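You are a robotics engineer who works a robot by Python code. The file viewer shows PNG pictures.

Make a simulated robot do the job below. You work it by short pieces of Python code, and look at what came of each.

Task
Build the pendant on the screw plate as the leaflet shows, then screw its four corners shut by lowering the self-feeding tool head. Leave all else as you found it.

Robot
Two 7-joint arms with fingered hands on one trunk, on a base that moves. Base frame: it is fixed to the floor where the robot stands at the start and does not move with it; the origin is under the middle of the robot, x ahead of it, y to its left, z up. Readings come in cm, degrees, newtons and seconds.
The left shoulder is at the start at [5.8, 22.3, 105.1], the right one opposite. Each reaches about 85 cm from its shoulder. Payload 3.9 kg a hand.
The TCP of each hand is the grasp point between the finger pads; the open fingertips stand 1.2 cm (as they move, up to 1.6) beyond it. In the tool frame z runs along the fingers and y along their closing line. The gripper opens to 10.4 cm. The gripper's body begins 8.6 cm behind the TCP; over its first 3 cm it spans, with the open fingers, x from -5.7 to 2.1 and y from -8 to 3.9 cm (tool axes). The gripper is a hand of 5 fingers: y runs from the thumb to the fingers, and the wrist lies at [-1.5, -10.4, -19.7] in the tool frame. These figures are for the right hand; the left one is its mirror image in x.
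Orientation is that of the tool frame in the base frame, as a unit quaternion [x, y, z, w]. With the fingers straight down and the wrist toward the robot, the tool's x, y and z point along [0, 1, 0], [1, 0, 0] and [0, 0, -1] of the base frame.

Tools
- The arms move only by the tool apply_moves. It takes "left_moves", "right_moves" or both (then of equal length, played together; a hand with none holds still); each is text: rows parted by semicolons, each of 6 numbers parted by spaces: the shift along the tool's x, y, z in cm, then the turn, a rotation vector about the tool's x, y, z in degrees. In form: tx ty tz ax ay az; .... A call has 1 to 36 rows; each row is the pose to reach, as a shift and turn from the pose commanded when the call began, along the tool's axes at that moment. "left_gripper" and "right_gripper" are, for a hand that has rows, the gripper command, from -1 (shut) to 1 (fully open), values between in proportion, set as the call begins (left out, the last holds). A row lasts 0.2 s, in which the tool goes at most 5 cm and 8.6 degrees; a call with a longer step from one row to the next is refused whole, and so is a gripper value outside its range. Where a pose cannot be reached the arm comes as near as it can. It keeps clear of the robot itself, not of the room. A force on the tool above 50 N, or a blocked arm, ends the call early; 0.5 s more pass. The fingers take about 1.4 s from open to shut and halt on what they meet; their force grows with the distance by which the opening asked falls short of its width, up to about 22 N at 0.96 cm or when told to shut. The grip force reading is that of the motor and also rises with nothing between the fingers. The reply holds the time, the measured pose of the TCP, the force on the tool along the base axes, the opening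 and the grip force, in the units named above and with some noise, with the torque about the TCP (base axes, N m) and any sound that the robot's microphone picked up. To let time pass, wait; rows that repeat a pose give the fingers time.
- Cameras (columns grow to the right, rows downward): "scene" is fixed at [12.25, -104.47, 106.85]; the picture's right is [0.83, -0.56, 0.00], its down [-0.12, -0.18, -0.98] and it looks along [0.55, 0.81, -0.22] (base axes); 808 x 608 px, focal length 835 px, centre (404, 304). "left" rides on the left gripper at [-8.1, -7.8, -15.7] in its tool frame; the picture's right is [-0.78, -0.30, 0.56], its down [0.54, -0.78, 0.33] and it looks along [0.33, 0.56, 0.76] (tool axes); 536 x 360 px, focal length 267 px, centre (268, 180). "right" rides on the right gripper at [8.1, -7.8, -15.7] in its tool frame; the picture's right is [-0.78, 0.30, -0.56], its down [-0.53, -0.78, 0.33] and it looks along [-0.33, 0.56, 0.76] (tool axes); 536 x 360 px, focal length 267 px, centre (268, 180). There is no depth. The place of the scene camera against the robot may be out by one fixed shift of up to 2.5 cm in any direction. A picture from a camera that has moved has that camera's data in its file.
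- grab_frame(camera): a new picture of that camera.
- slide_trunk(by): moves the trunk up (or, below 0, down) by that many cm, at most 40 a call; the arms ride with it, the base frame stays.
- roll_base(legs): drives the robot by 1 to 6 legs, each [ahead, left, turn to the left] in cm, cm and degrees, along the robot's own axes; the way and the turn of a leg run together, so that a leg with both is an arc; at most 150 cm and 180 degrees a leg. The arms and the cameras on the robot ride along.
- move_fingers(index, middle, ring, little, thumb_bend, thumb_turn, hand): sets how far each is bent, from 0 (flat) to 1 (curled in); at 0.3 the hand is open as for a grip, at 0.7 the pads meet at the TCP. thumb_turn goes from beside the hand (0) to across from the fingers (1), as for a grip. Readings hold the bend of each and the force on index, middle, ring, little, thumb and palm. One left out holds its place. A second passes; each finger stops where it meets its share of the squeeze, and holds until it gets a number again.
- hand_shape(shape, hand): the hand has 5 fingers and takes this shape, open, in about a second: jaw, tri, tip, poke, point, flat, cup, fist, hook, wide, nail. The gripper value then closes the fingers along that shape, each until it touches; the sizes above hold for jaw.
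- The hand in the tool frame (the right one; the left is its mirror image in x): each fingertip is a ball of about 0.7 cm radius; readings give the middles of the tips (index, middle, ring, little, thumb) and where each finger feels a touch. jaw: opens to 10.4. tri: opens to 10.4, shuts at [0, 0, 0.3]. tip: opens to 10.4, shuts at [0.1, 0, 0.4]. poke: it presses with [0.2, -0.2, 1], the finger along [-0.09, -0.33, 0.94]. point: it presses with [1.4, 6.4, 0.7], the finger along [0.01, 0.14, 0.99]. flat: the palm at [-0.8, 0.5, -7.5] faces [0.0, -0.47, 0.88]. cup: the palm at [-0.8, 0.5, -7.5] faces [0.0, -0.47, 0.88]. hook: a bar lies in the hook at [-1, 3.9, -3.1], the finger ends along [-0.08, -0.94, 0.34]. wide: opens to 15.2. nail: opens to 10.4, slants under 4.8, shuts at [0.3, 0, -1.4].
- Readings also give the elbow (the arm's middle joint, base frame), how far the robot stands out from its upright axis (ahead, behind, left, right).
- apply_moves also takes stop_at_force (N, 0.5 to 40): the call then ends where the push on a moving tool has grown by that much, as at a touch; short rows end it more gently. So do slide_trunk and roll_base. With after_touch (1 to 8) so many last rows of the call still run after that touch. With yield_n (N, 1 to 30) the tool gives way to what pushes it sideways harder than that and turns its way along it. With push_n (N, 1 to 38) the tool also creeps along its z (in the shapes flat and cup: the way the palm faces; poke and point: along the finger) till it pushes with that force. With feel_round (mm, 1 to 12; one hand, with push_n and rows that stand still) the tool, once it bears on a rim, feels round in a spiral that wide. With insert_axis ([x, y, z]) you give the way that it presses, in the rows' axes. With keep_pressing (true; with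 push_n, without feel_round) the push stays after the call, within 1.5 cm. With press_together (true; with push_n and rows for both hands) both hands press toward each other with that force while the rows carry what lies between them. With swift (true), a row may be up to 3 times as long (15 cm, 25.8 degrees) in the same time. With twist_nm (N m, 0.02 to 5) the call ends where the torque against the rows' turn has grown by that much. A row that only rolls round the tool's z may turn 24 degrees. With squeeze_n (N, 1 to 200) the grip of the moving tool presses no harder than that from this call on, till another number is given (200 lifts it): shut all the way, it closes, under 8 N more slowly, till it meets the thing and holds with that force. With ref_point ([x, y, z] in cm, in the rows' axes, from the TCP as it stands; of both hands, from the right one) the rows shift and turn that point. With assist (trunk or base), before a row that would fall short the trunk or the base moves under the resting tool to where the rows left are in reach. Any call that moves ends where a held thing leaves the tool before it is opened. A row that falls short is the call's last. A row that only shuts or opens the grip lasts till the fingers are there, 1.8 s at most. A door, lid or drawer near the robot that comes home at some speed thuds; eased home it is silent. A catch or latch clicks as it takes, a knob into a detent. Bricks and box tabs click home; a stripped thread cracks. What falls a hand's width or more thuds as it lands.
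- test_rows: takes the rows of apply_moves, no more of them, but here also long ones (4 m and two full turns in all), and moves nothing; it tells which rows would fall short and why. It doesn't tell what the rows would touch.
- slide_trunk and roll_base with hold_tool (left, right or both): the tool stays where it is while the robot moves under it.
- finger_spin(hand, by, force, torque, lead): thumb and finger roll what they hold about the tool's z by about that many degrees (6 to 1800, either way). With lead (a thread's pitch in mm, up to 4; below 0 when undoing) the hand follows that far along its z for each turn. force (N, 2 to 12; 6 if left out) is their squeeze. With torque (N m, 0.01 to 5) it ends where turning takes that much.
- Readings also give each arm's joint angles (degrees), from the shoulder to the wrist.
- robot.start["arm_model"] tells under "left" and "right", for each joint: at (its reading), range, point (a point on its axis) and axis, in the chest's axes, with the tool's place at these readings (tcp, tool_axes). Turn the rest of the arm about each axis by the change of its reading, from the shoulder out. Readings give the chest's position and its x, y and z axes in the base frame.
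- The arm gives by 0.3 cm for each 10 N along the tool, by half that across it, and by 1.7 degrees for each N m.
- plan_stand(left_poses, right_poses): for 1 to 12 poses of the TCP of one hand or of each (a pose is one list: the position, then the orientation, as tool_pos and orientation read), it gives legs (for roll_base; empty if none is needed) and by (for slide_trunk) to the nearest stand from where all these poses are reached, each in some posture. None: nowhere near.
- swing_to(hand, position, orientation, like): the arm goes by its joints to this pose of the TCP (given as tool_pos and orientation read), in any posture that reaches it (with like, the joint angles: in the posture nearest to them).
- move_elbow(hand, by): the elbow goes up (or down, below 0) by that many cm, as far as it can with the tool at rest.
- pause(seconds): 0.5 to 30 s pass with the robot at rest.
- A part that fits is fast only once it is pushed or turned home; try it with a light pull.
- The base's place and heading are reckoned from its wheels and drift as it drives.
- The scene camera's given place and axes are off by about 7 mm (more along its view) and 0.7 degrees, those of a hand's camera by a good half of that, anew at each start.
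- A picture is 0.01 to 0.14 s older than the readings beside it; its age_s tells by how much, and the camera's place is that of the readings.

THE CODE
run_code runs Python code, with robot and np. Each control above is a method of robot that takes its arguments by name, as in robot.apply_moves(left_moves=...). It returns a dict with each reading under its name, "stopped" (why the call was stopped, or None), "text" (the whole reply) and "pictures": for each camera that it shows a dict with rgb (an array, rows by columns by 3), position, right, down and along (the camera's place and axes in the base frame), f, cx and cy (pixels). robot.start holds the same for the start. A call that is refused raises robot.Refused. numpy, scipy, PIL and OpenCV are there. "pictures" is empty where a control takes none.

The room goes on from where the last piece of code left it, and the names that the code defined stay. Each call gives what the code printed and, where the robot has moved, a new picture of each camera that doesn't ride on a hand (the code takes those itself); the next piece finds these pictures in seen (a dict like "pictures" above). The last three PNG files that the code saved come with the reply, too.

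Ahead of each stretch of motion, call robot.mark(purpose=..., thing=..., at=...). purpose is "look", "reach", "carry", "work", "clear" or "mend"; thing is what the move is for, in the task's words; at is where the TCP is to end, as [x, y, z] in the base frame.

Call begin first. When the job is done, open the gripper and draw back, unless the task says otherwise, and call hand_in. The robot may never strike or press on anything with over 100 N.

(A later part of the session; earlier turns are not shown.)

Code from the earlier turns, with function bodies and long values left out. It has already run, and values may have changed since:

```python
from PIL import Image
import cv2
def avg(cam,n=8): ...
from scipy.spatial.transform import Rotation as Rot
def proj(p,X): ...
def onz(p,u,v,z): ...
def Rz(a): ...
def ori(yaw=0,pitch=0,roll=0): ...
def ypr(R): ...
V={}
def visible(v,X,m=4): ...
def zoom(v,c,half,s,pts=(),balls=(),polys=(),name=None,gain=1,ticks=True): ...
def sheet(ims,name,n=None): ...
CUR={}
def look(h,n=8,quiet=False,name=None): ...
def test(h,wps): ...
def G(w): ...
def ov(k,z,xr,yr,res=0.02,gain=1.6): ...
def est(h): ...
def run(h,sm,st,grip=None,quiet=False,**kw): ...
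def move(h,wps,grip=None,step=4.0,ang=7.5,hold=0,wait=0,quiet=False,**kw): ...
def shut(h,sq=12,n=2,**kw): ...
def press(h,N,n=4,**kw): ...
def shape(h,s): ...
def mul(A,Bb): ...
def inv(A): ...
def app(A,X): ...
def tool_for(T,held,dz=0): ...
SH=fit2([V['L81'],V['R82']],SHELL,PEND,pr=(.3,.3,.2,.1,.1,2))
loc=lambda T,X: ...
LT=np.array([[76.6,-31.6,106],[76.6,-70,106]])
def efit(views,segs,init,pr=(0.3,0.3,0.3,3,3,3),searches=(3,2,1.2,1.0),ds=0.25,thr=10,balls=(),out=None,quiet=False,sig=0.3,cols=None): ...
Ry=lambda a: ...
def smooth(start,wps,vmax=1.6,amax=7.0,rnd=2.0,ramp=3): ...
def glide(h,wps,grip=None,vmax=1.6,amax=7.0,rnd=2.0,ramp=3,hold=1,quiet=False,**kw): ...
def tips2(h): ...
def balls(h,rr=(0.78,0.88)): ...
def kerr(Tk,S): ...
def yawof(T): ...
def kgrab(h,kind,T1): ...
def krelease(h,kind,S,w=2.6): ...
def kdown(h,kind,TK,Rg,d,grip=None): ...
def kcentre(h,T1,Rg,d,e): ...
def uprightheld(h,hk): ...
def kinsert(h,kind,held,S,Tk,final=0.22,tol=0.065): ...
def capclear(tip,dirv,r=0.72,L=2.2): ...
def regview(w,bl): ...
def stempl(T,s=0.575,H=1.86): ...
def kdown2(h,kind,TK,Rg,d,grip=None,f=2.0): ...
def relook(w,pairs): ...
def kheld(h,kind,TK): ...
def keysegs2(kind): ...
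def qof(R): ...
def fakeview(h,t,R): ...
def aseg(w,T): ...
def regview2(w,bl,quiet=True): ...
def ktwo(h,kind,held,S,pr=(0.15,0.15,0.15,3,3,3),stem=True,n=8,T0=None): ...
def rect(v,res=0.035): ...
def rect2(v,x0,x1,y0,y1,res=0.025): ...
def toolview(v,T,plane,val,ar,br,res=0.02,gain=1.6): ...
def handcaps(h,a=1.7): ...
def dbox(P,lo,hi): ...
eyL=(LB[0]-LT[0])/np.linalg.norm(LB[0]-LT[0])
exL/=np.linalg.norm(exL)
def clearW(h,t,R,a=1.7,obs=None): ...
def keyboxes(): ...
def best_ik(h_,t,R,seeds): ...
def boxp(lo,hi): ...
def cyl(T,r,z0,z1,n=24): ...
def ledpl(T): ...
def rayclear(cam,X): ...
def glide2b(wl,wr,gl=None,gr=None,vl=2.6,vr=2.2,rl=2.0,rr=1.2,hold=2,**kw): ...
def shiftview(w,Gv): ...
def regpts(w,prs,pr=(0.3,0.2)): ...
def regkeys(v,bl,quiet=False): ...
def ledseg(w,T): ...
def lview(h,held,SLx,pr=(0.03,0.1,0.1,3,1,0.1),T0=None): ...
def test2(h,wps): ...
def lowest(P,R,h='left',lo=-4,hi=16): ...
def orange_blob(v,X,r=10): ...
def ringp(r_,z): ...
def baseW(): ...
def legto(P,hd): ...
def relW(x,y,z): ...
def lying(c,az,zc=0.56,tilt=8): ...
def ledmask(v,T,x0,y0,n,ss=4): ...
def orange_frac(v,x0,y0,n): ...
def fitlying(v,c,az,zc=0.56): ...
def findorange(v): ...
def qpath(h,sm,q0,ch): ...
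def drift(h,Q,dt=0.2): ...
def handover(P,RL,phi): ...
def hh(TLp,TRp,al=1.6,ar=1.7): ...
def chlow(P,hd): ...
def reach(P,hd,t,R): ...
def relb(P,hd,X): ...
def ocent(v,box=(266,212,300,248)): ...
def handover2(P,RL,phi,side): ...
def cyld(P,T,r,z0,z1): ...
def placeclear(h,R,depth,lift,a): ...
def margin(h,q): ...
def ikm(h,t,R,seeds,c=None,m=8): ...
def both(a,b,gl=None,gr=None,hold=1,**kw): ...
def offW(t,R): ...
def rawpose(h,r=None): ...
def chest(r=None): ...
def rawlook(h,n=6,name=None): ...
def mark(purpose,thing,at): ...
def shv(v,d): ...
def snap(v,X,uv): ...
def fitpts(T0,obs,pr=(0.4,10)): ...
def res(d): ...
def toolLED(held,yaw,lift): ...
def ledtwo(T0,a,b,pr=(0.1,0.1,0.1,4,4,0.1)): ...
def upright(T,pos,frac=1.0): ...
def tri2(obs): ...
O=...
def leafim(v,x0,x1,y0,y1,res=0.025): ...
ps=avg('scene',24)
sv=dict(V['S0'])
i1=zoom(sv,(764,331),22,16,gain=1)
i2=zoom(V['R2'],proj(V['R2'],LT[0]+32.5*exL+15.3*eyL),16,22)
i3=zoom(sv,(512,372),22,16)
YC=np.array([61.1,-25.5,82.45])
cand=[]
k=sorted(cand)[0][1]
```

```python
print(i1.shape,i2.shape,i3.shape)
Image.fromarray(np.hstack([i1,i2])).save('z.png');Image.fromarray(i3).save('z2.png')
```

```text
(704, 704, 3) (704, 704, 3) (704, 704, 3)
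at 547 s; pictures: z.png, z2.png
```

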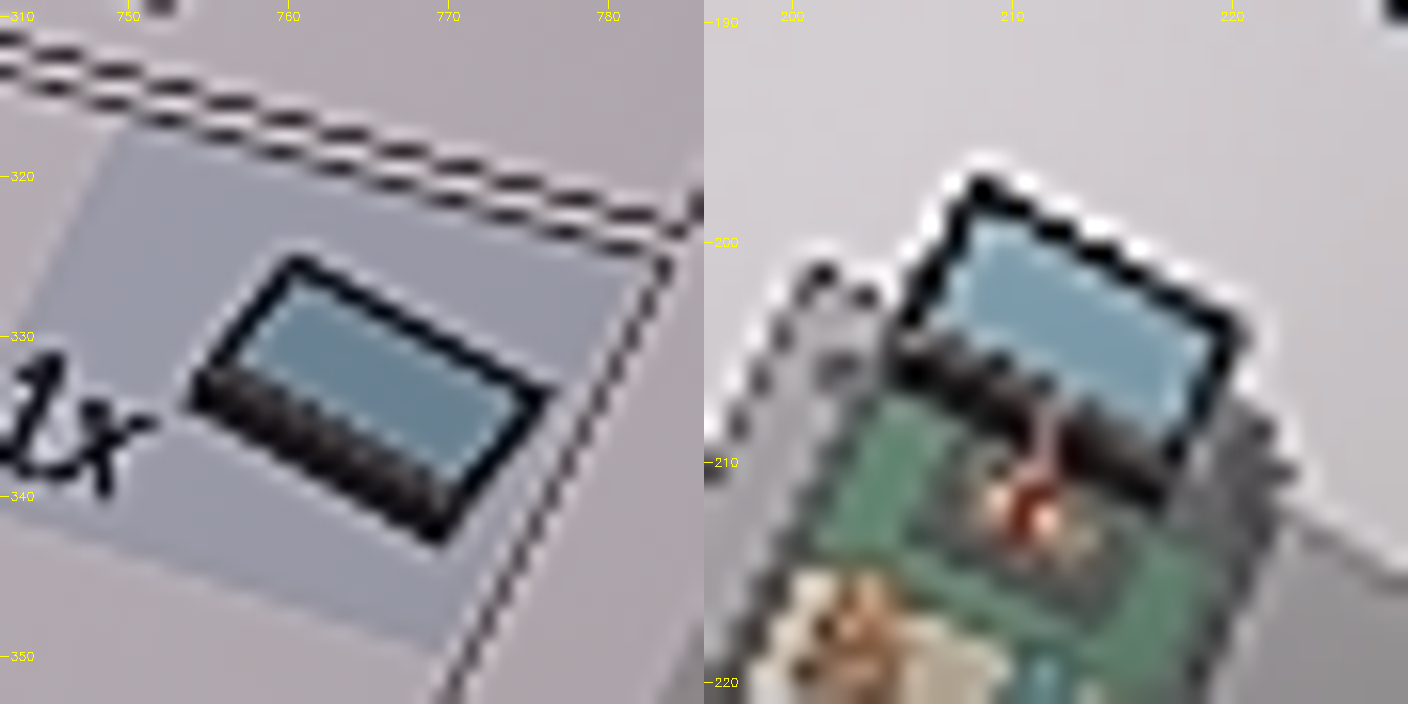

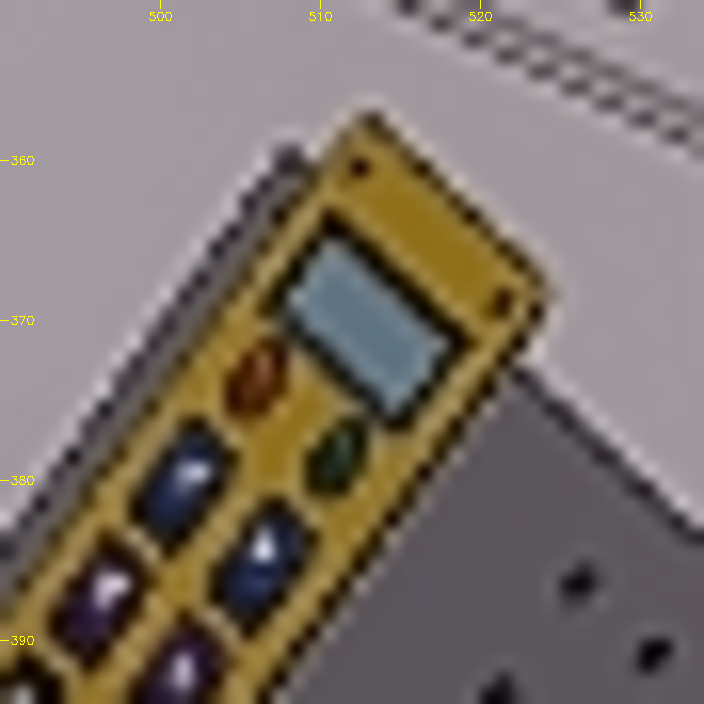

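```python
cs={'A':[('L156',0),('L153',3),('L190',3),('L161',0)],'B':[('L156',1),('L153',2),('L190',2),('L161',1)],'C':[('L156',2),('L153',1),('L190',1),('L161',2)],'D':[('L156',3),('L153',0),('L190',0),('L161',3)]}
XC={}
for n_,l in cs.items():
    X,e=tri2([(V[k],np.array(O[k][i])) for k,i in l]);XC[n_]=X;print(n_,np.round(X,2),e)
# bottom corners
for k,uv,top in (('L153',(225,318),'A'),('L153',(214.5,341.7),'B'),('L153',(194.3,289),'D'),('L190',(321.7,171.2),'A'),('L190',(307.3,190.7),'B')):
    zs=np.arange(80.8,82,0.01);e=[np.linalg.norm(proj(V[k],np.r_[XC[top][:2],z])-uv) for z in zs];print(k,top,round(zs[np.argmin(e)],2),round(min(e),2))
print(np.linalg.norm(XC['A']-XC['B']),np.linalg.norm(XC['C']-XC['D']),np.linalg.norm(XC['A']-XC['D']),np.linalg.norm(XC['B']-XC['C']))
```

```text
A [67.19 15.08 82.2 ] [np.float64(0.1), np.float64(1.1), np.float64(1.4), np.float64(1.0)]
B [66.35 16.85 82.11] [np.float64(0.4), np.float64(0.7), np.float64(0.4), np.float64(0.7)]
C [70.27 18.72 82.06] [np.float64(0.3), np.float64(0.5), np.float64(0.2), np.float64(0.3)]
D [71.1  16.94 82.1 ] [np.float64(1.0), np.float64(0.4), np.float64(0.8), np.float64(0.6)]
L153 A 81.21 0.25
L153 B 81.19 0.55
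L153 D 81.25 0.54
L190 A 81.16 0.27
L190 B 81.15 0.1
1.9521513036392169 1.9599043659283204 4.329337585920815 4.342832308275404
at 547 s; pictures: none, as the robot has not moved
```

```python
DD=dict(L=4.34,W=1.96,H=0.95)
# display frame: origin top centre, x toward the orange edge, y along its length, z up
TD=(np.array([68.73,16.90,82.12]),Rz(115.4))
def dsegs(w=None,T=None):
    x,y=DD['W']/2,DD['L']/2;P=[np.array(p,float) for p in ((x,y,0),(-x,y,0),(-x,-y,0),(x,-y,0))]
    return [(P[i],P[(i+1)%4]) for i in range(4)]
def dpl(T): return [app(T,p) for p in boxp([-DD['W']/2,-DD['L']/2,-DD['H']],[DD['W']/2,DD['L']/2,0])]
mark('reach','display',(68.73,16.9,81))
r=shape('left','nail')
wl=[((79,13,95),ori(-35)),((70,16.6,89),ori(18)),((68.73,16.9,84.6),ori(25.4))]
test('left',wl+[((68.73,16.9,80.5),ori(25.4))])
```

```text
[[0.0, 5.72, 0.29], [0.8, -0.37, -4.72], [2.52, -0.7, -5.58], [3.61, -0.84, -6.23], [-0.1, -5.84, 0.19]] 9.7
TEST every row is in reach
at 548 s; pictures: scene
```

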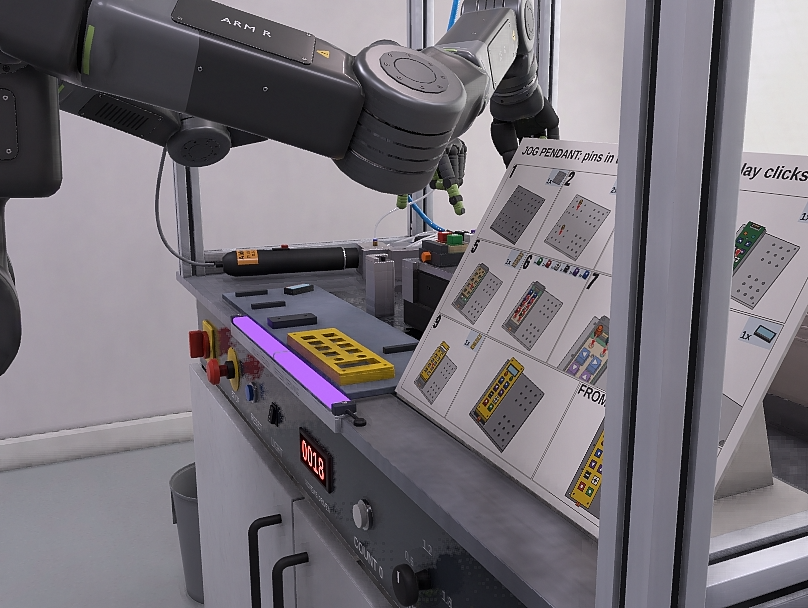

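```python
r=glide('left',wl,grip=G(4.8),vmax=2.2,amax=7,rnd=3,hold=2);print(r['left_fingertips'],r['left_bend'])
vl=look('left',n=8);T=efit([vl],dsegs,TD,pr=(0.3,0.3,0.02,0.1,0.1,3),ds=0.15,searches=(4,2.5,1.5,1),balls=balls('left'));print(T[0],np.degrees(np.arctan2(T[1][1,0],T[1][0,0])))
zoom(vl,proj(vl,CUR['left'][0]+[0,0,-1]),70,7,polys=dpl(T),balls=[(p,0.68) for p in tips2('left')],gain=1.4,name='z.png')
sv['rgb']=avg('scene',8)['rgb'];zoom(sv,proj(sv,CUR['left'][0]),40,12,gain=1.5,name='z2.png');
```

```text
left t=553.5 [68.9  16.86 84.46] ypr [25.52 -0.09 -0.07] F [-0.79  0.48 -0.3 ] T [ 0.   -0.02  0.01] w 4.8 g 0.0 ff [0.1, 0.0, 0.0, 0.1, 0.0, 0.0] q [32.1, 47.1, -45.2, 125.2, 19.0, -97.5, 75.1] elb [40.63 37.46 98.08]
  >> left_mean force [0.33, -0.08, -0.19]
[[-0.07, 3.12, -1.45], [0.89, -0.34, -4.74], [2.45, -0.68, -5.47], [3.76, -0.89, -6.23], [-0.09, -3.13, -1.43]] [0.6, 0.93, 0.95, 0.96, 0.38, 1.0]
L337 n 0 med None d None tool [68.85 16.79 84.53] [25.54 -0.09 -0.18] raw-tool [ 0.06  0.07 -0.07]
efit d [-0.27  0.05  0.01  0.01 -0.02 -0.17] [(52, 0.12)]
[68.46 16.95 82.13] 115.23087267234946
at 554 s; pictures: scene, z.png, z2.png
```

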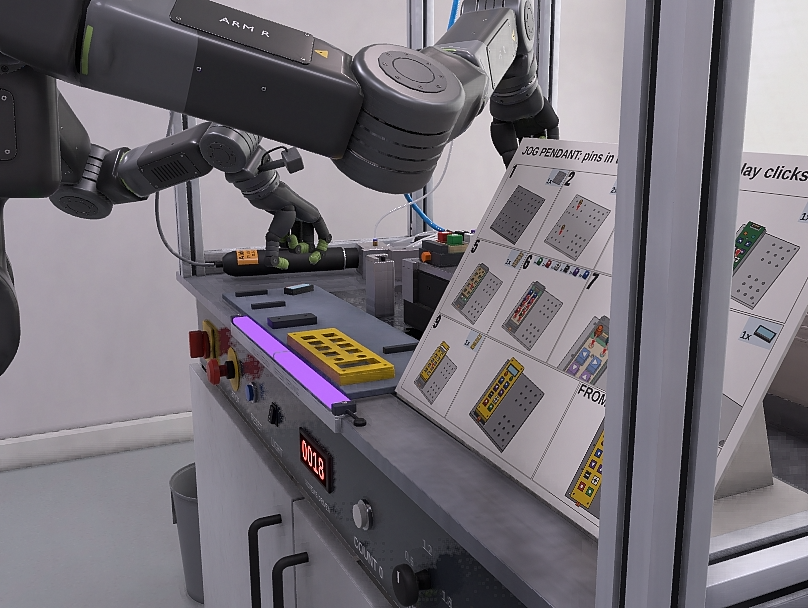

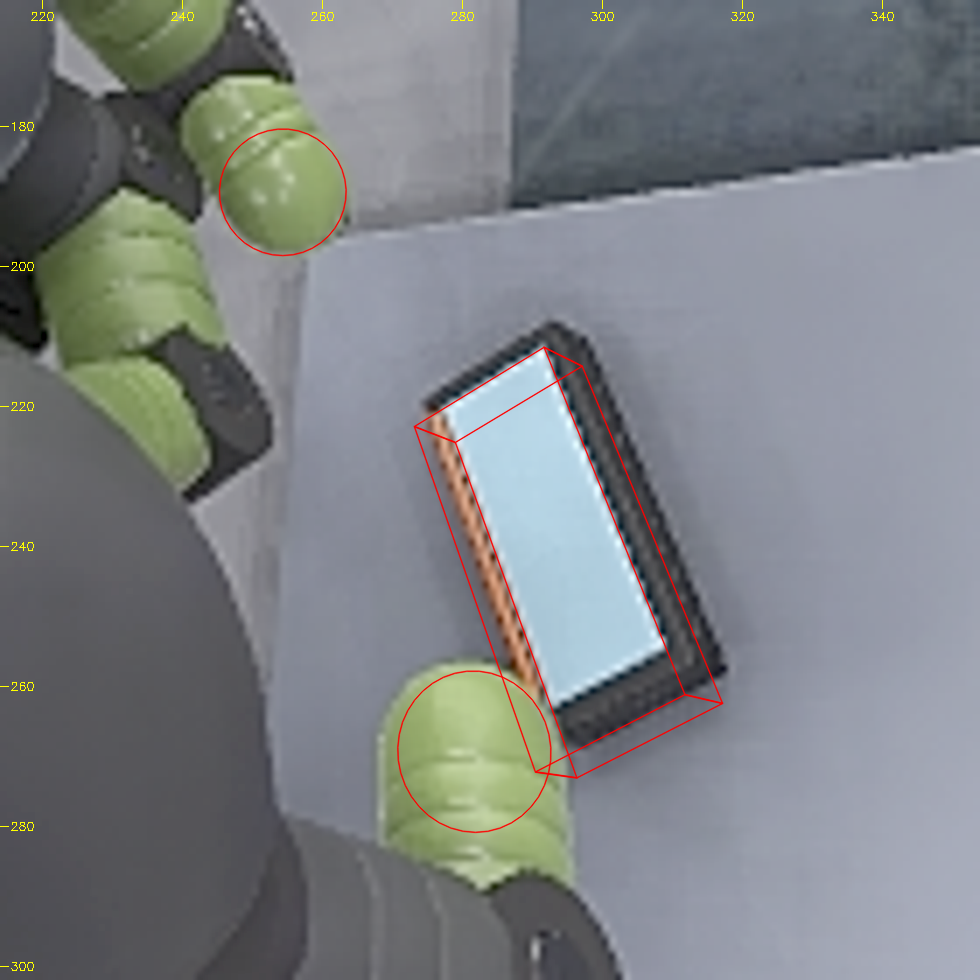

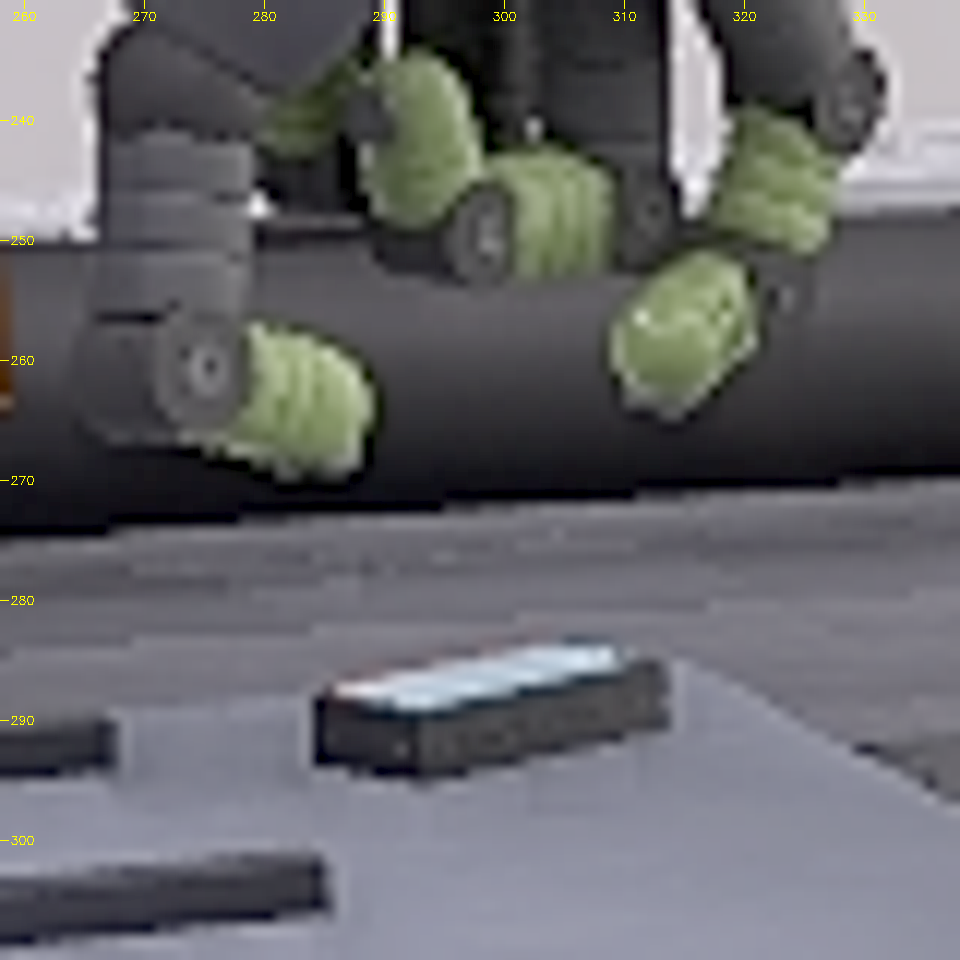

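```python
sc=[loc(TD,onz(V['L156'],*p,82.13)) for p in ((441,249.5),(473,268.5),(425.3,331.5),(397.5,307.5))];print(np.round(sc,2))
fr=[loc(TD,onz(V['L156'],*p,82.12)) for p in O['L156']];print(np.round(fr,2))
```

```text
[[-0.75  1.87  0.01]
 [ 0.74  1.89  0.01]
 [ 0.73 -1.95  0.01]
 [-0.77 -1.92  0.01]]
[[-0.99  2.17  0.  ]
 [ 0.98  2.15  0.  ]
 [ 0.99 -2.16  0.  ]
 [-1.01 -2.19  0.  ]]
at 554 s; pictures: none, as the robot has not moved
```

```python
def dsegs(w=None,T=None):
    x,y=0.75,1.91;P=[np.array(p,float) for p in ((x,y,.01),(-x,y,.01),(-x,-y,.01),(x,-y,.01))]
    return [(P[i],P[(i+1)%4],1) for i in range(4)]
def nballs(h):
    t=tips2(h);R=CUR[h][1];out=[]
    for p,r_,dv in ((t[0],0.75,[0,0.85,-0.5]),(t[1],0.85,[0,-0.96,-0.25])):
        for s in (0,0.7,1.4,2.1): out.append((p+s*R@np.array(dv),r_+0.05*s))
    return out
T=efit([vl],dsegs,TD,pr=(0.3,0.3,0.02,0.1,0.1,3),ds=0.15,searches=(4,2.5,1.5,1),balls=nballs('left'));azd=np.degrees(np.arctan2(T[1][1,0],T[1][0,0]));print(T[0],azd)
zoom(vl,proj(vl,T[0]),40,10,polys=dpl(T),gain=1.4,name='z2.png')
Rg=ori(azd-90);tg=T[0]-Rg@np.array([-0.07,0,0])
r=move('left',[((tg[0],tg[1],81.5),Rg)],grip=G(5.0),step=0.8,hold=2);print(r['left_fingertips'])
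vl=look('left',n=8);T=efit([vl],dsegs,T,pr=(0.3,0.3,0.02,0.1,0.1,3),ds=0.15,searches=(4,2.5,1.5,1),balls=nballs('left'));print(T[0],loc(CUR['left'],T[0]))
zoom(vl,proj(vl,T[0]),60,8,polys=dpl(T),balls=[(p,0.68) for p in tips2('left')],gain=1.4,name='z.png');
```

```text
efit d [ 0.08 -0.04  0.    0.   -0.01 -0.14] [(69, 0.04)]
[68.81 16.86 82.12] 115.26173412282144
left t=554.9 [68.92 17.09 81.5 ] ypr [24.88  0.18  0.14] F [-0.43  0.13  0.  ] T [-0.   -0.04 -0.01] w 4.94 g 0.1 ff [0.0, 0.0, 0.1, 0.1, 0.0, 0.0] q [30.0, 47.7, -48.1, 122.6, 16.1, -92.5, 76.4] elb [39.86 37.57 97.54]
  >> left_mean force [0.36, 0.18, -0.67]
[[-0.1, 3.14, -1.27], [0.89, -0.34, -4.74], [2.45, -0.68, -5.47], [3.76, -0.89, -6.23], [-0.1, -3.32, -1.26]]
L338 n 0 med None d None tool [68.82 17.06 81.59] [24.99  0.07  0.18] raw-tool [ 0.1   0.03 -0.09]
efit d [ 0.03  0.12  0.01  0.01 -0.02  0.07] [(70, 0.06)]
[68.84 16.98 82.13] [-0.08 -0.01 -0.54]
at 555 s; pictures: scene, z2.png, z.png
```

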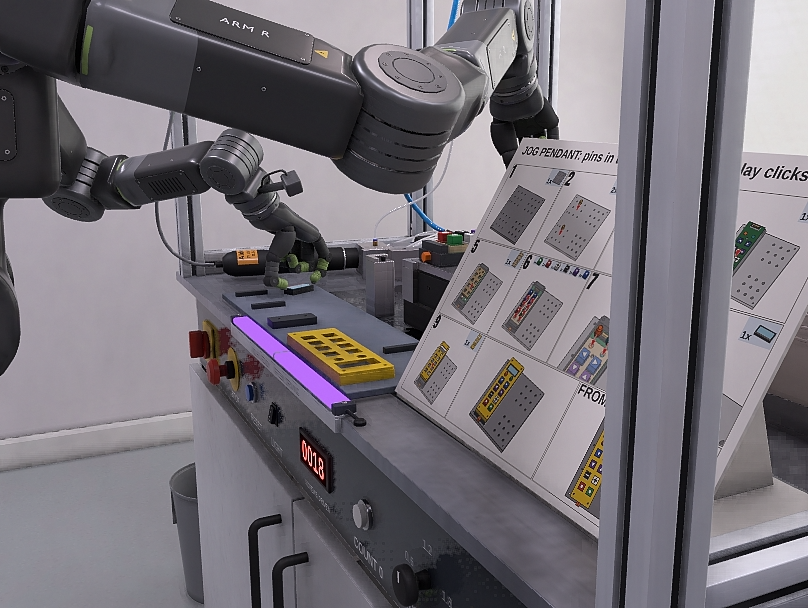

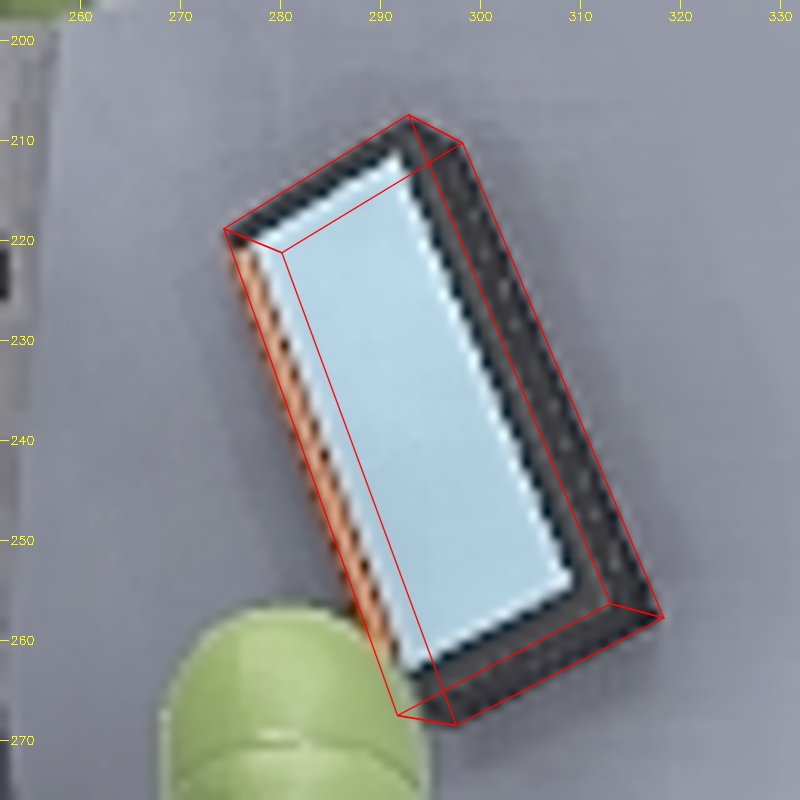

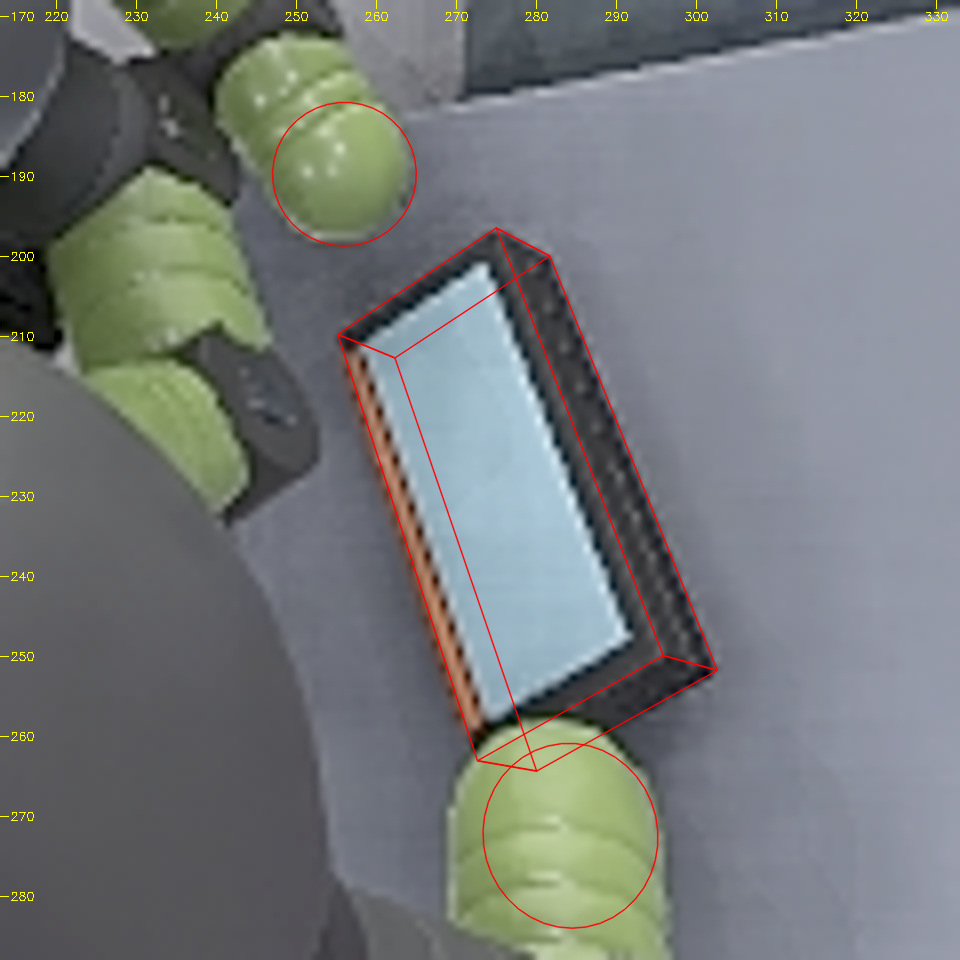

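```python
st=est('left');r=move('left',[(st[0]+[0,0,-1.25],st[1])],step=0.2,stop_at_force=2.5);print(r['left_fingertips'],r.get('left_touch'))
vl=look('left',n=8);T=efit([vl],dsegs,T,pr=(0.3,0.3,0.02,0.1,0.1,3),ds=0.15,searches=(4,2.5,1.5,1),balls=nballs('left'));print(T[0],loc(CUR['left'],T[0]))
zoom(vl,proj(vl,T[0]),60,8,polys=dpl(T),balls=[(p,0.68) for p in tips2('left')],gain=1.4,name='z.png');
sv['rgb']=avg('scene',8)['rgb'];zoom(sv,(299,280),30,16,gain=1.5,name='z2.png');
```

```text
STOPPED: stopped in row 7 (left hand): the force on the tool changed by as much as was asked; the commanded pose now lies on the row's line, as far along as the tool got
left t=557.0 [68.91 17.05 80.64] ypr [24.88  0.18  0.14] F [0.63 0.51 2.6 ] T [-0.01  0.01  0.  ] w 5.04 g 0.1 ff [1.3, 0.1, 0.0, 0.0, 0.8, 0.1] q [29.1, 47.5, -48.4, 121.7, 15.0, -91.2, 76.7] elb [39.58 37.6  97.09]
  >> left_touch [[-0.43, 2.9, -0.33], None, None, None, [0.31, -2.84, -0.35]]
  >> stopped in row 7 (left hand) the force on the tool changed by as much as was asked; the commanded pose now lies on the row's line, as far along as the tool got
[[-0.18, 3.2, -1.21], [0.89, -0.34, -4.74], [2.45, -0.68, -5.47], [3.76, -0.89, -6.23], [-0.06, -3.23, -1.32]] [[-0.43, 2.9, -0.33], None, None, None, [0.31, -2.84, -0.35]]
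L339 n 0 med None d None tool [68.9  17.03 80.64] [24.85  0.19  0.15] raw-tool [0.01 0.02 0.  ]
efit d [ 0.03 -0.08  0.    0.   -0.   -0.05] [(70, 0.05)]
[68.87 16.9  82.13] [-0.1  -0.07 -1.49]
at 557 s; pictures: scene, z.png, z2.png
```

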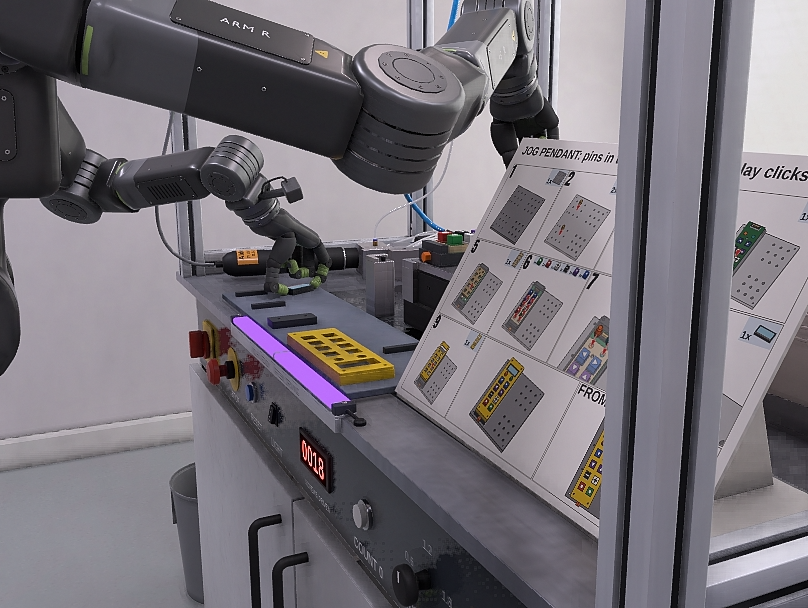

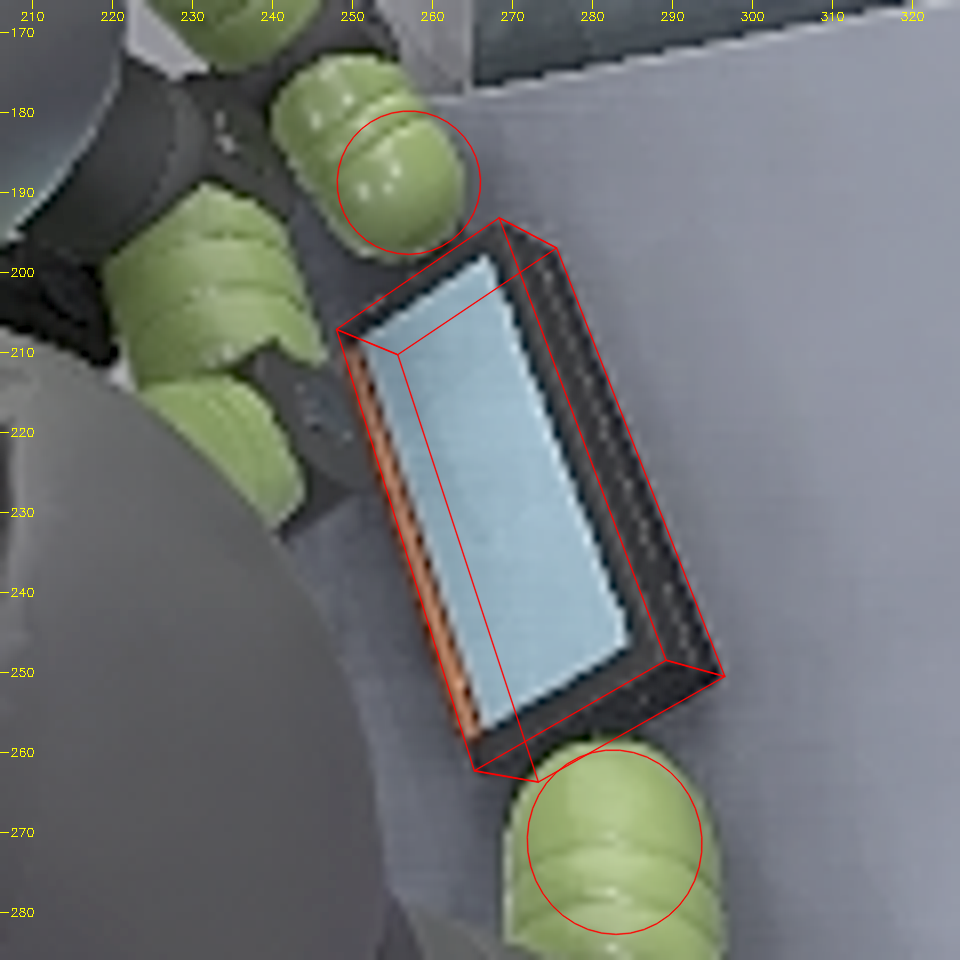

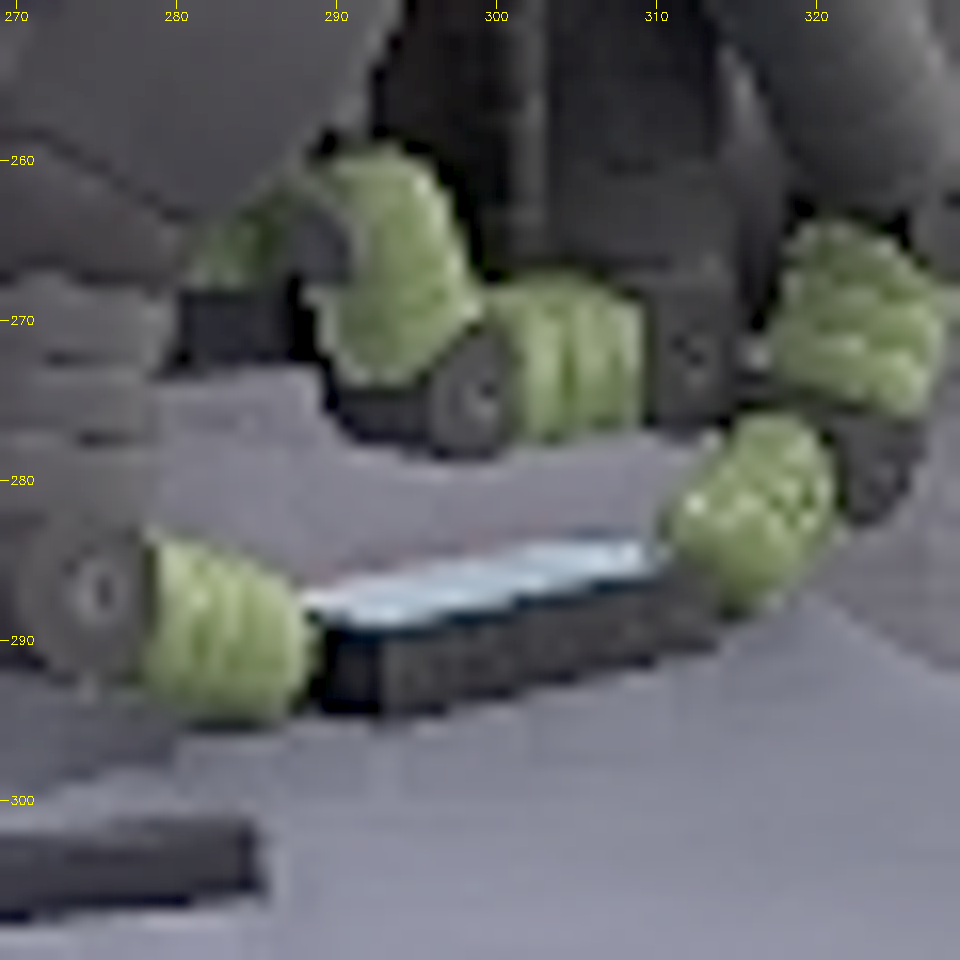

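```python
st=est('left');r=run('left',[st]*5,st,G(4.55),push_n=3);print(r['left_fingertips'],r.get('left_touch'))
r=press('left',3,3);print(r['left_fingertips'],r.get('left_touch'))
vl=look('left',n=8);T=efit([vl],dsegs,T,pr=(0.3,0.3,0.3,0.1,0.1,3),ds=0.15,searches=(3,1.5,1),balls=nballs('left'));print(T[0],loc(CUR['left'],T[0]))
zoom(vl,proj(vl,T[0]),60,8,polys=dpl(T),balls=[(p,0.68) for p in tips2('left')],gain=1.4,name='z.png');
sv['rgb']=avg('scene',8)['rgb'];zoom(sv,(299,280),30,16,gain=1.5,name='z2.png');
```

```text
STOPPED: stopped in row 4 (left hand): the held thing left the tool; the commanded pose is now the measured one
left t=558.2 [69.   17.12 80.53] ypr [24.88  0.18  0.14] F [ 0.25 -0.26  0.1 ] T [ 0.01 -0.01  0.02] w 4.51 g 0.1 ff [0.1, 0.0, 0.0, 0.0, 0.1, 0.0] q [29.1, 47.5, -48.4, 121.4, 15.0, -91.0, 76.6] elb [39.58 37.6  97.09]
  >> left_mean force [0.05, -0.52, 2.16]
  >> stopped in row 4 (left hand) the held thing left the tool; the commanded pose is now the measured one
[[-0.1, 2.94, -1.46], [0.89, -0.34, -4.74], [2.43, -0.67, -5.56], [3.61, -0.79, -6.28], [-0.11, -3.04, -1.57]] None
left t=559.0 [68.9  17.14 80.44] ypr [24.88  0.18  0.14] F [-1.23  0.71  3.2 ] T [-0.05  0.06  0.  ] w 4.53 g 0.1 ff [0.3, 0.0, 0.0, 0.1, 3.6, 0.0] q [29.0, 47.4, -48.4, 121.3, 14.9, -90.8, 76.6] elb [39.24 37.66 97.01]
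  >> left_mean force [-0.36, 0.09, 1.65]
  >> left_touch [None, None, None, None, [0.21, -2.43, -0.79]]
[[-0.1, 2.94, -1.46], [0.89, -0.34, -4.74], [2.43, -0.67, -5.56], [3.69, -0.84, -6.25], [-0.11, -2.95, -1.51]] [None, None, None, None, [0.21, -2.43, -0.79]]
L340 n 0 med None d None tool [68.9  16.99 80.51] [24.88  0.23  0.16] raw-tool [-0.    0.14 -0.07]
efit d [ 0.07 -0.03  0.1  -0.   -0.    0.01] [(70, 0.05)]
[68.95 16.87 82.23] [-0.13 -0.   -1.71]
at 559 s; pictures: scene, z.png, z2.png
```

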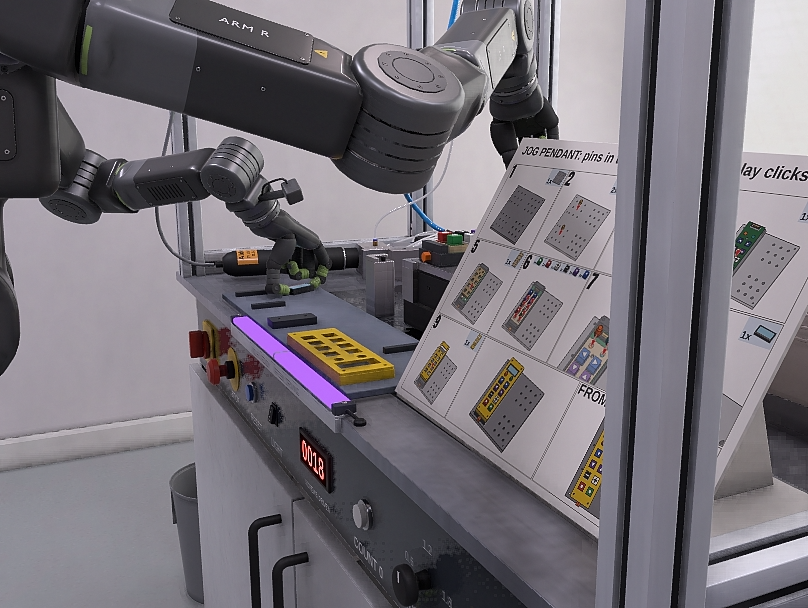

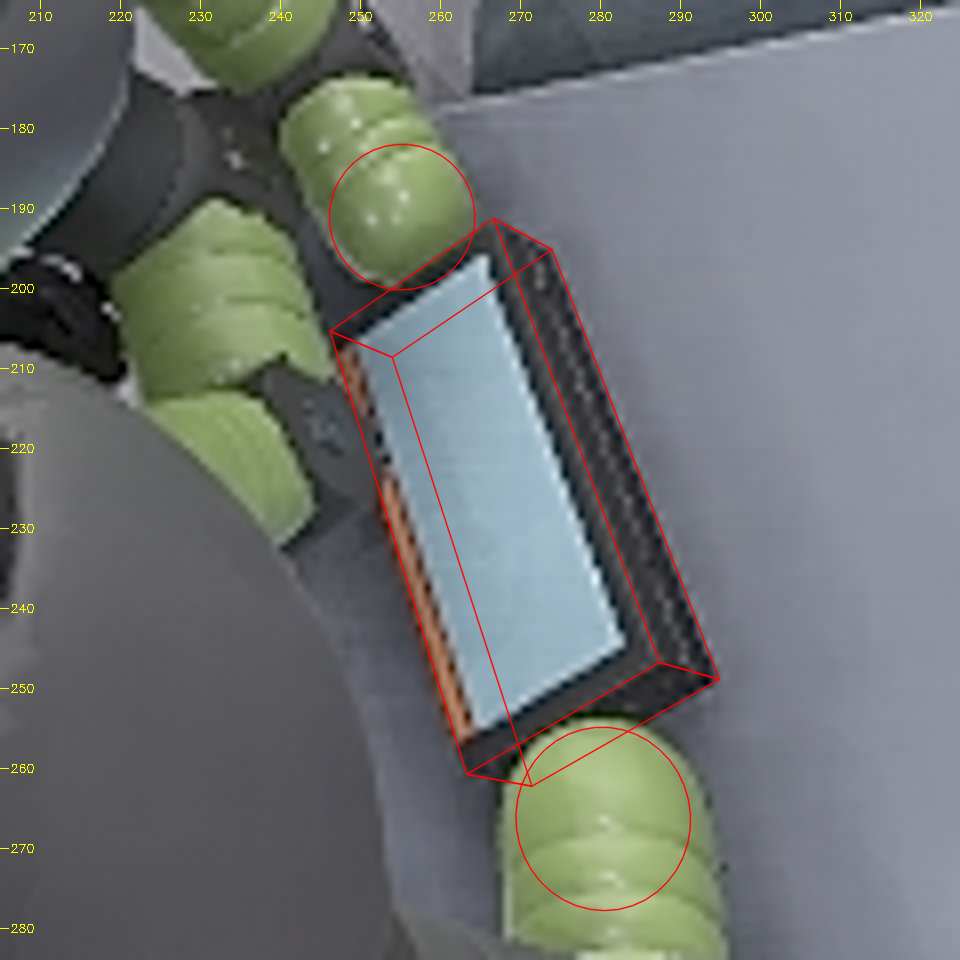

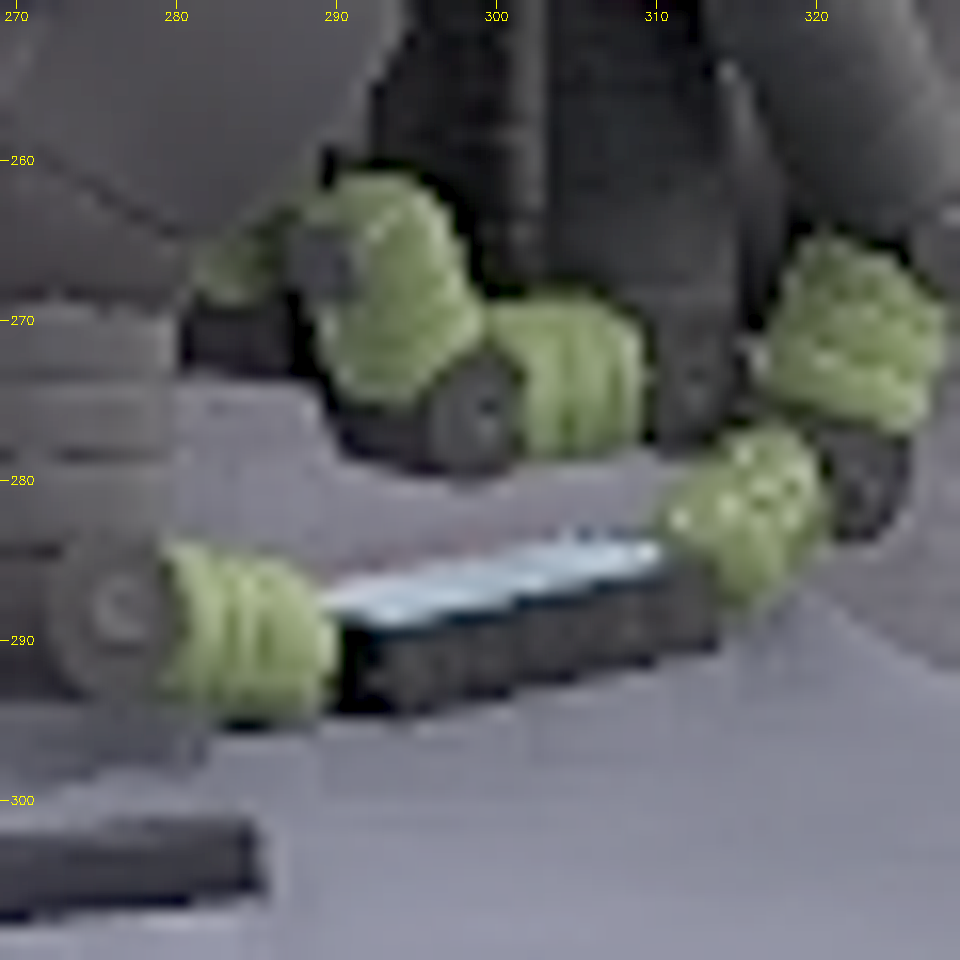

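```python
r=shut('left',3,3,push_n=1.5);print(r.get('left_touch'))
vl=look('left',n=8);T=efit([vl],dsegs,T,pr=(0.3,0.3,0.3,3,3,3),ds=0.15,searches=(3,1.5,1),balls=nballs('left'));print(T[0],loc(CUR['left'],T[0]))
zoom(vl,proj(vl,T[0]),60,8,polys=dpl(T),balls=[(p,0.68) for p in tips2('left')],gain=1.4,name='z.png');
```

```text
left t=560.2 [68.87 17.15 80.44] ypr [24.88  0.18  0.14] F [0.58 0.19 0.7 ] T [-0.02 -0.05 -0.01] w 4.13 g 2.7 ff [3.3, 0.0, 0.1, 0.0, 2.4, 0.1] q [28.9, 47.5, -48.4, 121.4, 14.8, -90.9, 76.7] elb [39.24 37.66 97.01]
  >> left_mean force [0.54, 0.31, 1.85]
  >> left_touch [[-0.2, 2.3, -1.18], None, None, None, [-0.12, -2.22, -1.48]]
[[-0.15, 2.81, -1.41], [0.91, -0.3, -5.27], [2.52, -0.65, -6.01], [3.6, -0.73, -6.43], [-0.1, -2.76, -1.49]]
[[-0.2, 2.3, -1.18], None, None, None, [-0.12, -2.22, -1.48]]
L341 n 0 med None d None tool [68.88 17.01 80.51] [24.86  0.26  0.17] raw-tool [-0.    0.14 -0.07]
efit d [ 0.    0.    0.02 -0.2  -0.    0.01] [(70, 0.06)]
[68.95 16.87 82.25] [-0.15  0.02 -1.74]
at 560 s; pictures: scene, z.png
```

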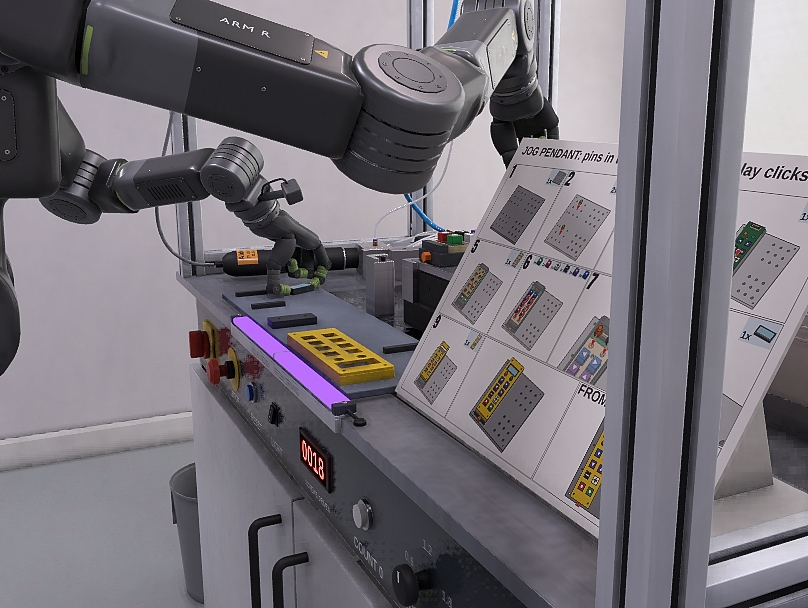

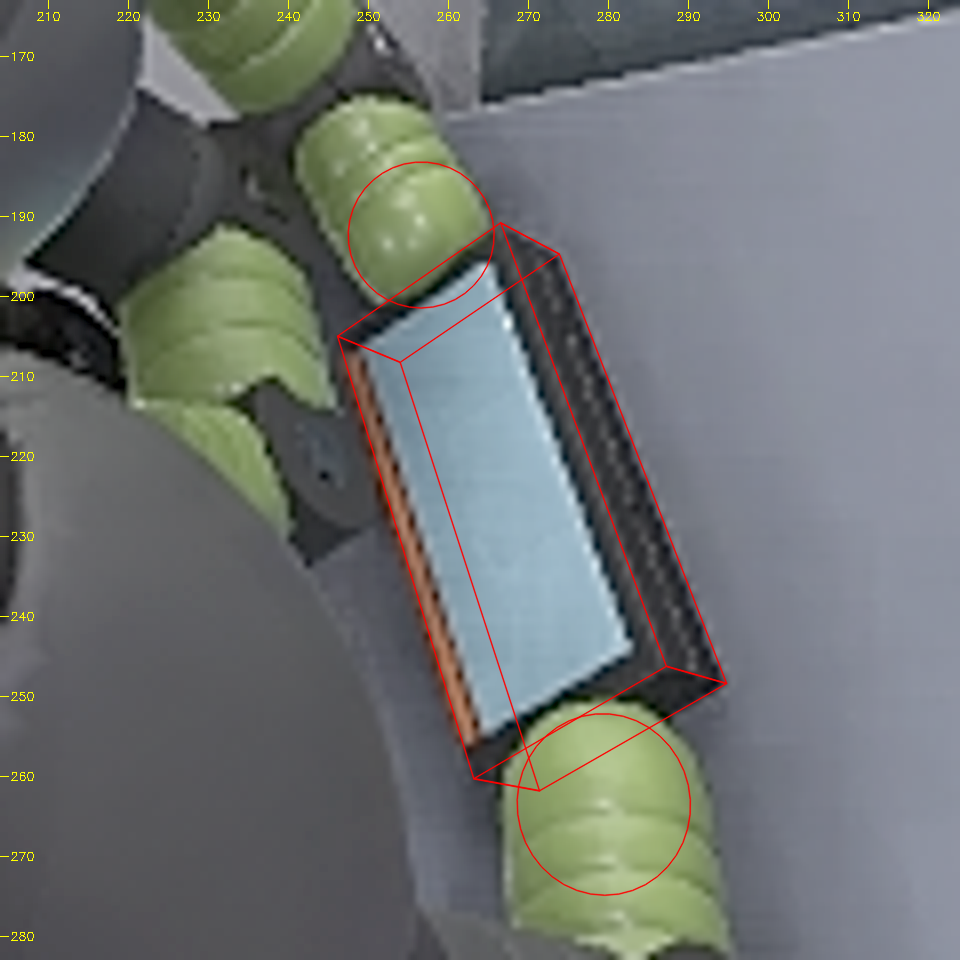

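```python
heldD=mul(inv(CUR['left']),T);SD=mul(SH,(np.array([6.09,0,2.98]),np.eye(3)));print(SD[0],Rot.from_matrix(SD[1]).as_rotvec(degrees=True))
mark('carry','display',tool_for(SD,heldD)[0])
st=est('left');r=move('left',[(st[0]+[0,0,2.0],st[1])],step=0.4,hold=1);print(r.get('left_touch'))
def dheld(pr=(0.2,0.2,0.2,5,5,3)):
    vl=rawlook('left',8);T=efit([vl],dsegs,mul(CUR['left'],heldD),pr=pr,ds=0.15,searches=(3,1.5,1),balls=nballs('left'));h=mul(inv(CUR['left']),T)
    print('held',h[0],Rot.from_matrix(heldD[1].T@h[1]).as_rotvec(degrees=True));return vl,T,h
vl,T,h=dheld();zoom(vl,proj(vl,T[0]),60,8,polys=dpl(T),gain=1.4,name='z.png');
TPd=tool_for(SD,h,2.0);print(TPd[0],ypr(TPd[1]))
RV2=(np.array([84,-21,96.]),ori(35))
wl=[((69.5,16,88),ori(18)),((77,9,95),ori(-30)),((89,-5.5,96),ori(-85)),((TPd[0][0],TPd[0][1],95),TPd[1]),TPd]
sm=smooth(est('left'),[(np.array(p,float),R) for p,R in wl],1.5,4.2,2.0,3);sr=smooth(est('right'),[RV2],1.2,4,1,3);print(len(sm),len(sr))
sr+=[sr[-1]]*(len(sm)-len(sr));print([hh(a,b,3.2,1.4)[0] for a,b in zip(sm,sr)][::2]);test('left',sm[:36]);test('right',sr[:36])
```

```text
[92.38 -9.78 92.01] [ 0.   -0.03 -0.11]
left t=561.6 [68.86 17.03 82.51] ypr [24.88  0.18  0.14] F [-0.34  0.25 -0.2 ] T [ 0.03 -0.01  0.  ] w 4.14 g 3.4 ff [2.4, 0.1, 0.0, 0.0, 2.4, 0.0] q [30.5, 47.6, -47.0, 123.4, 16.9, -93.9, 75.7] elb [39.9  37.53 97.29]
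  >> left_touch [[-0.08, 2.17, -1.4], None, None, None, [-0.09, -2.2, -1.49]]
[[-0.08, 2.17, -1.4], None, None, None, [-0.09, -2.2, -1.49]]
efit d [ 0.    0.01 -0.02  0.58  0.36  0.  ] [(70, 0.05)]
held [-0.14  0.02 -1.72] [ 0.08 -0.68  0.  ]
[92.52 -9.77 92.29] [-90.57   0.39  -0.3 ]
36 10
[21.06, 20.64, 20.55, 21.22, 21.89, 21.83, 21.67, 21.63, 21.33, 20.42, 18.09, 15.47, 12.98, 10.68, 8.63, 7.02, 6.16, 6.25]
TEST left hand would fall short: row 31, 32, 33, 34, 35, 36 (row 31: the arm is stretched; short by 0.5 cm and 0.0 degrees; the last pose is in reach with the trunk moved by -15.0 cm; with assist the robot looks for a place from which the rows are in reach)
TEST every row is in reach
at 562 s; pictures: scene, z.png
```

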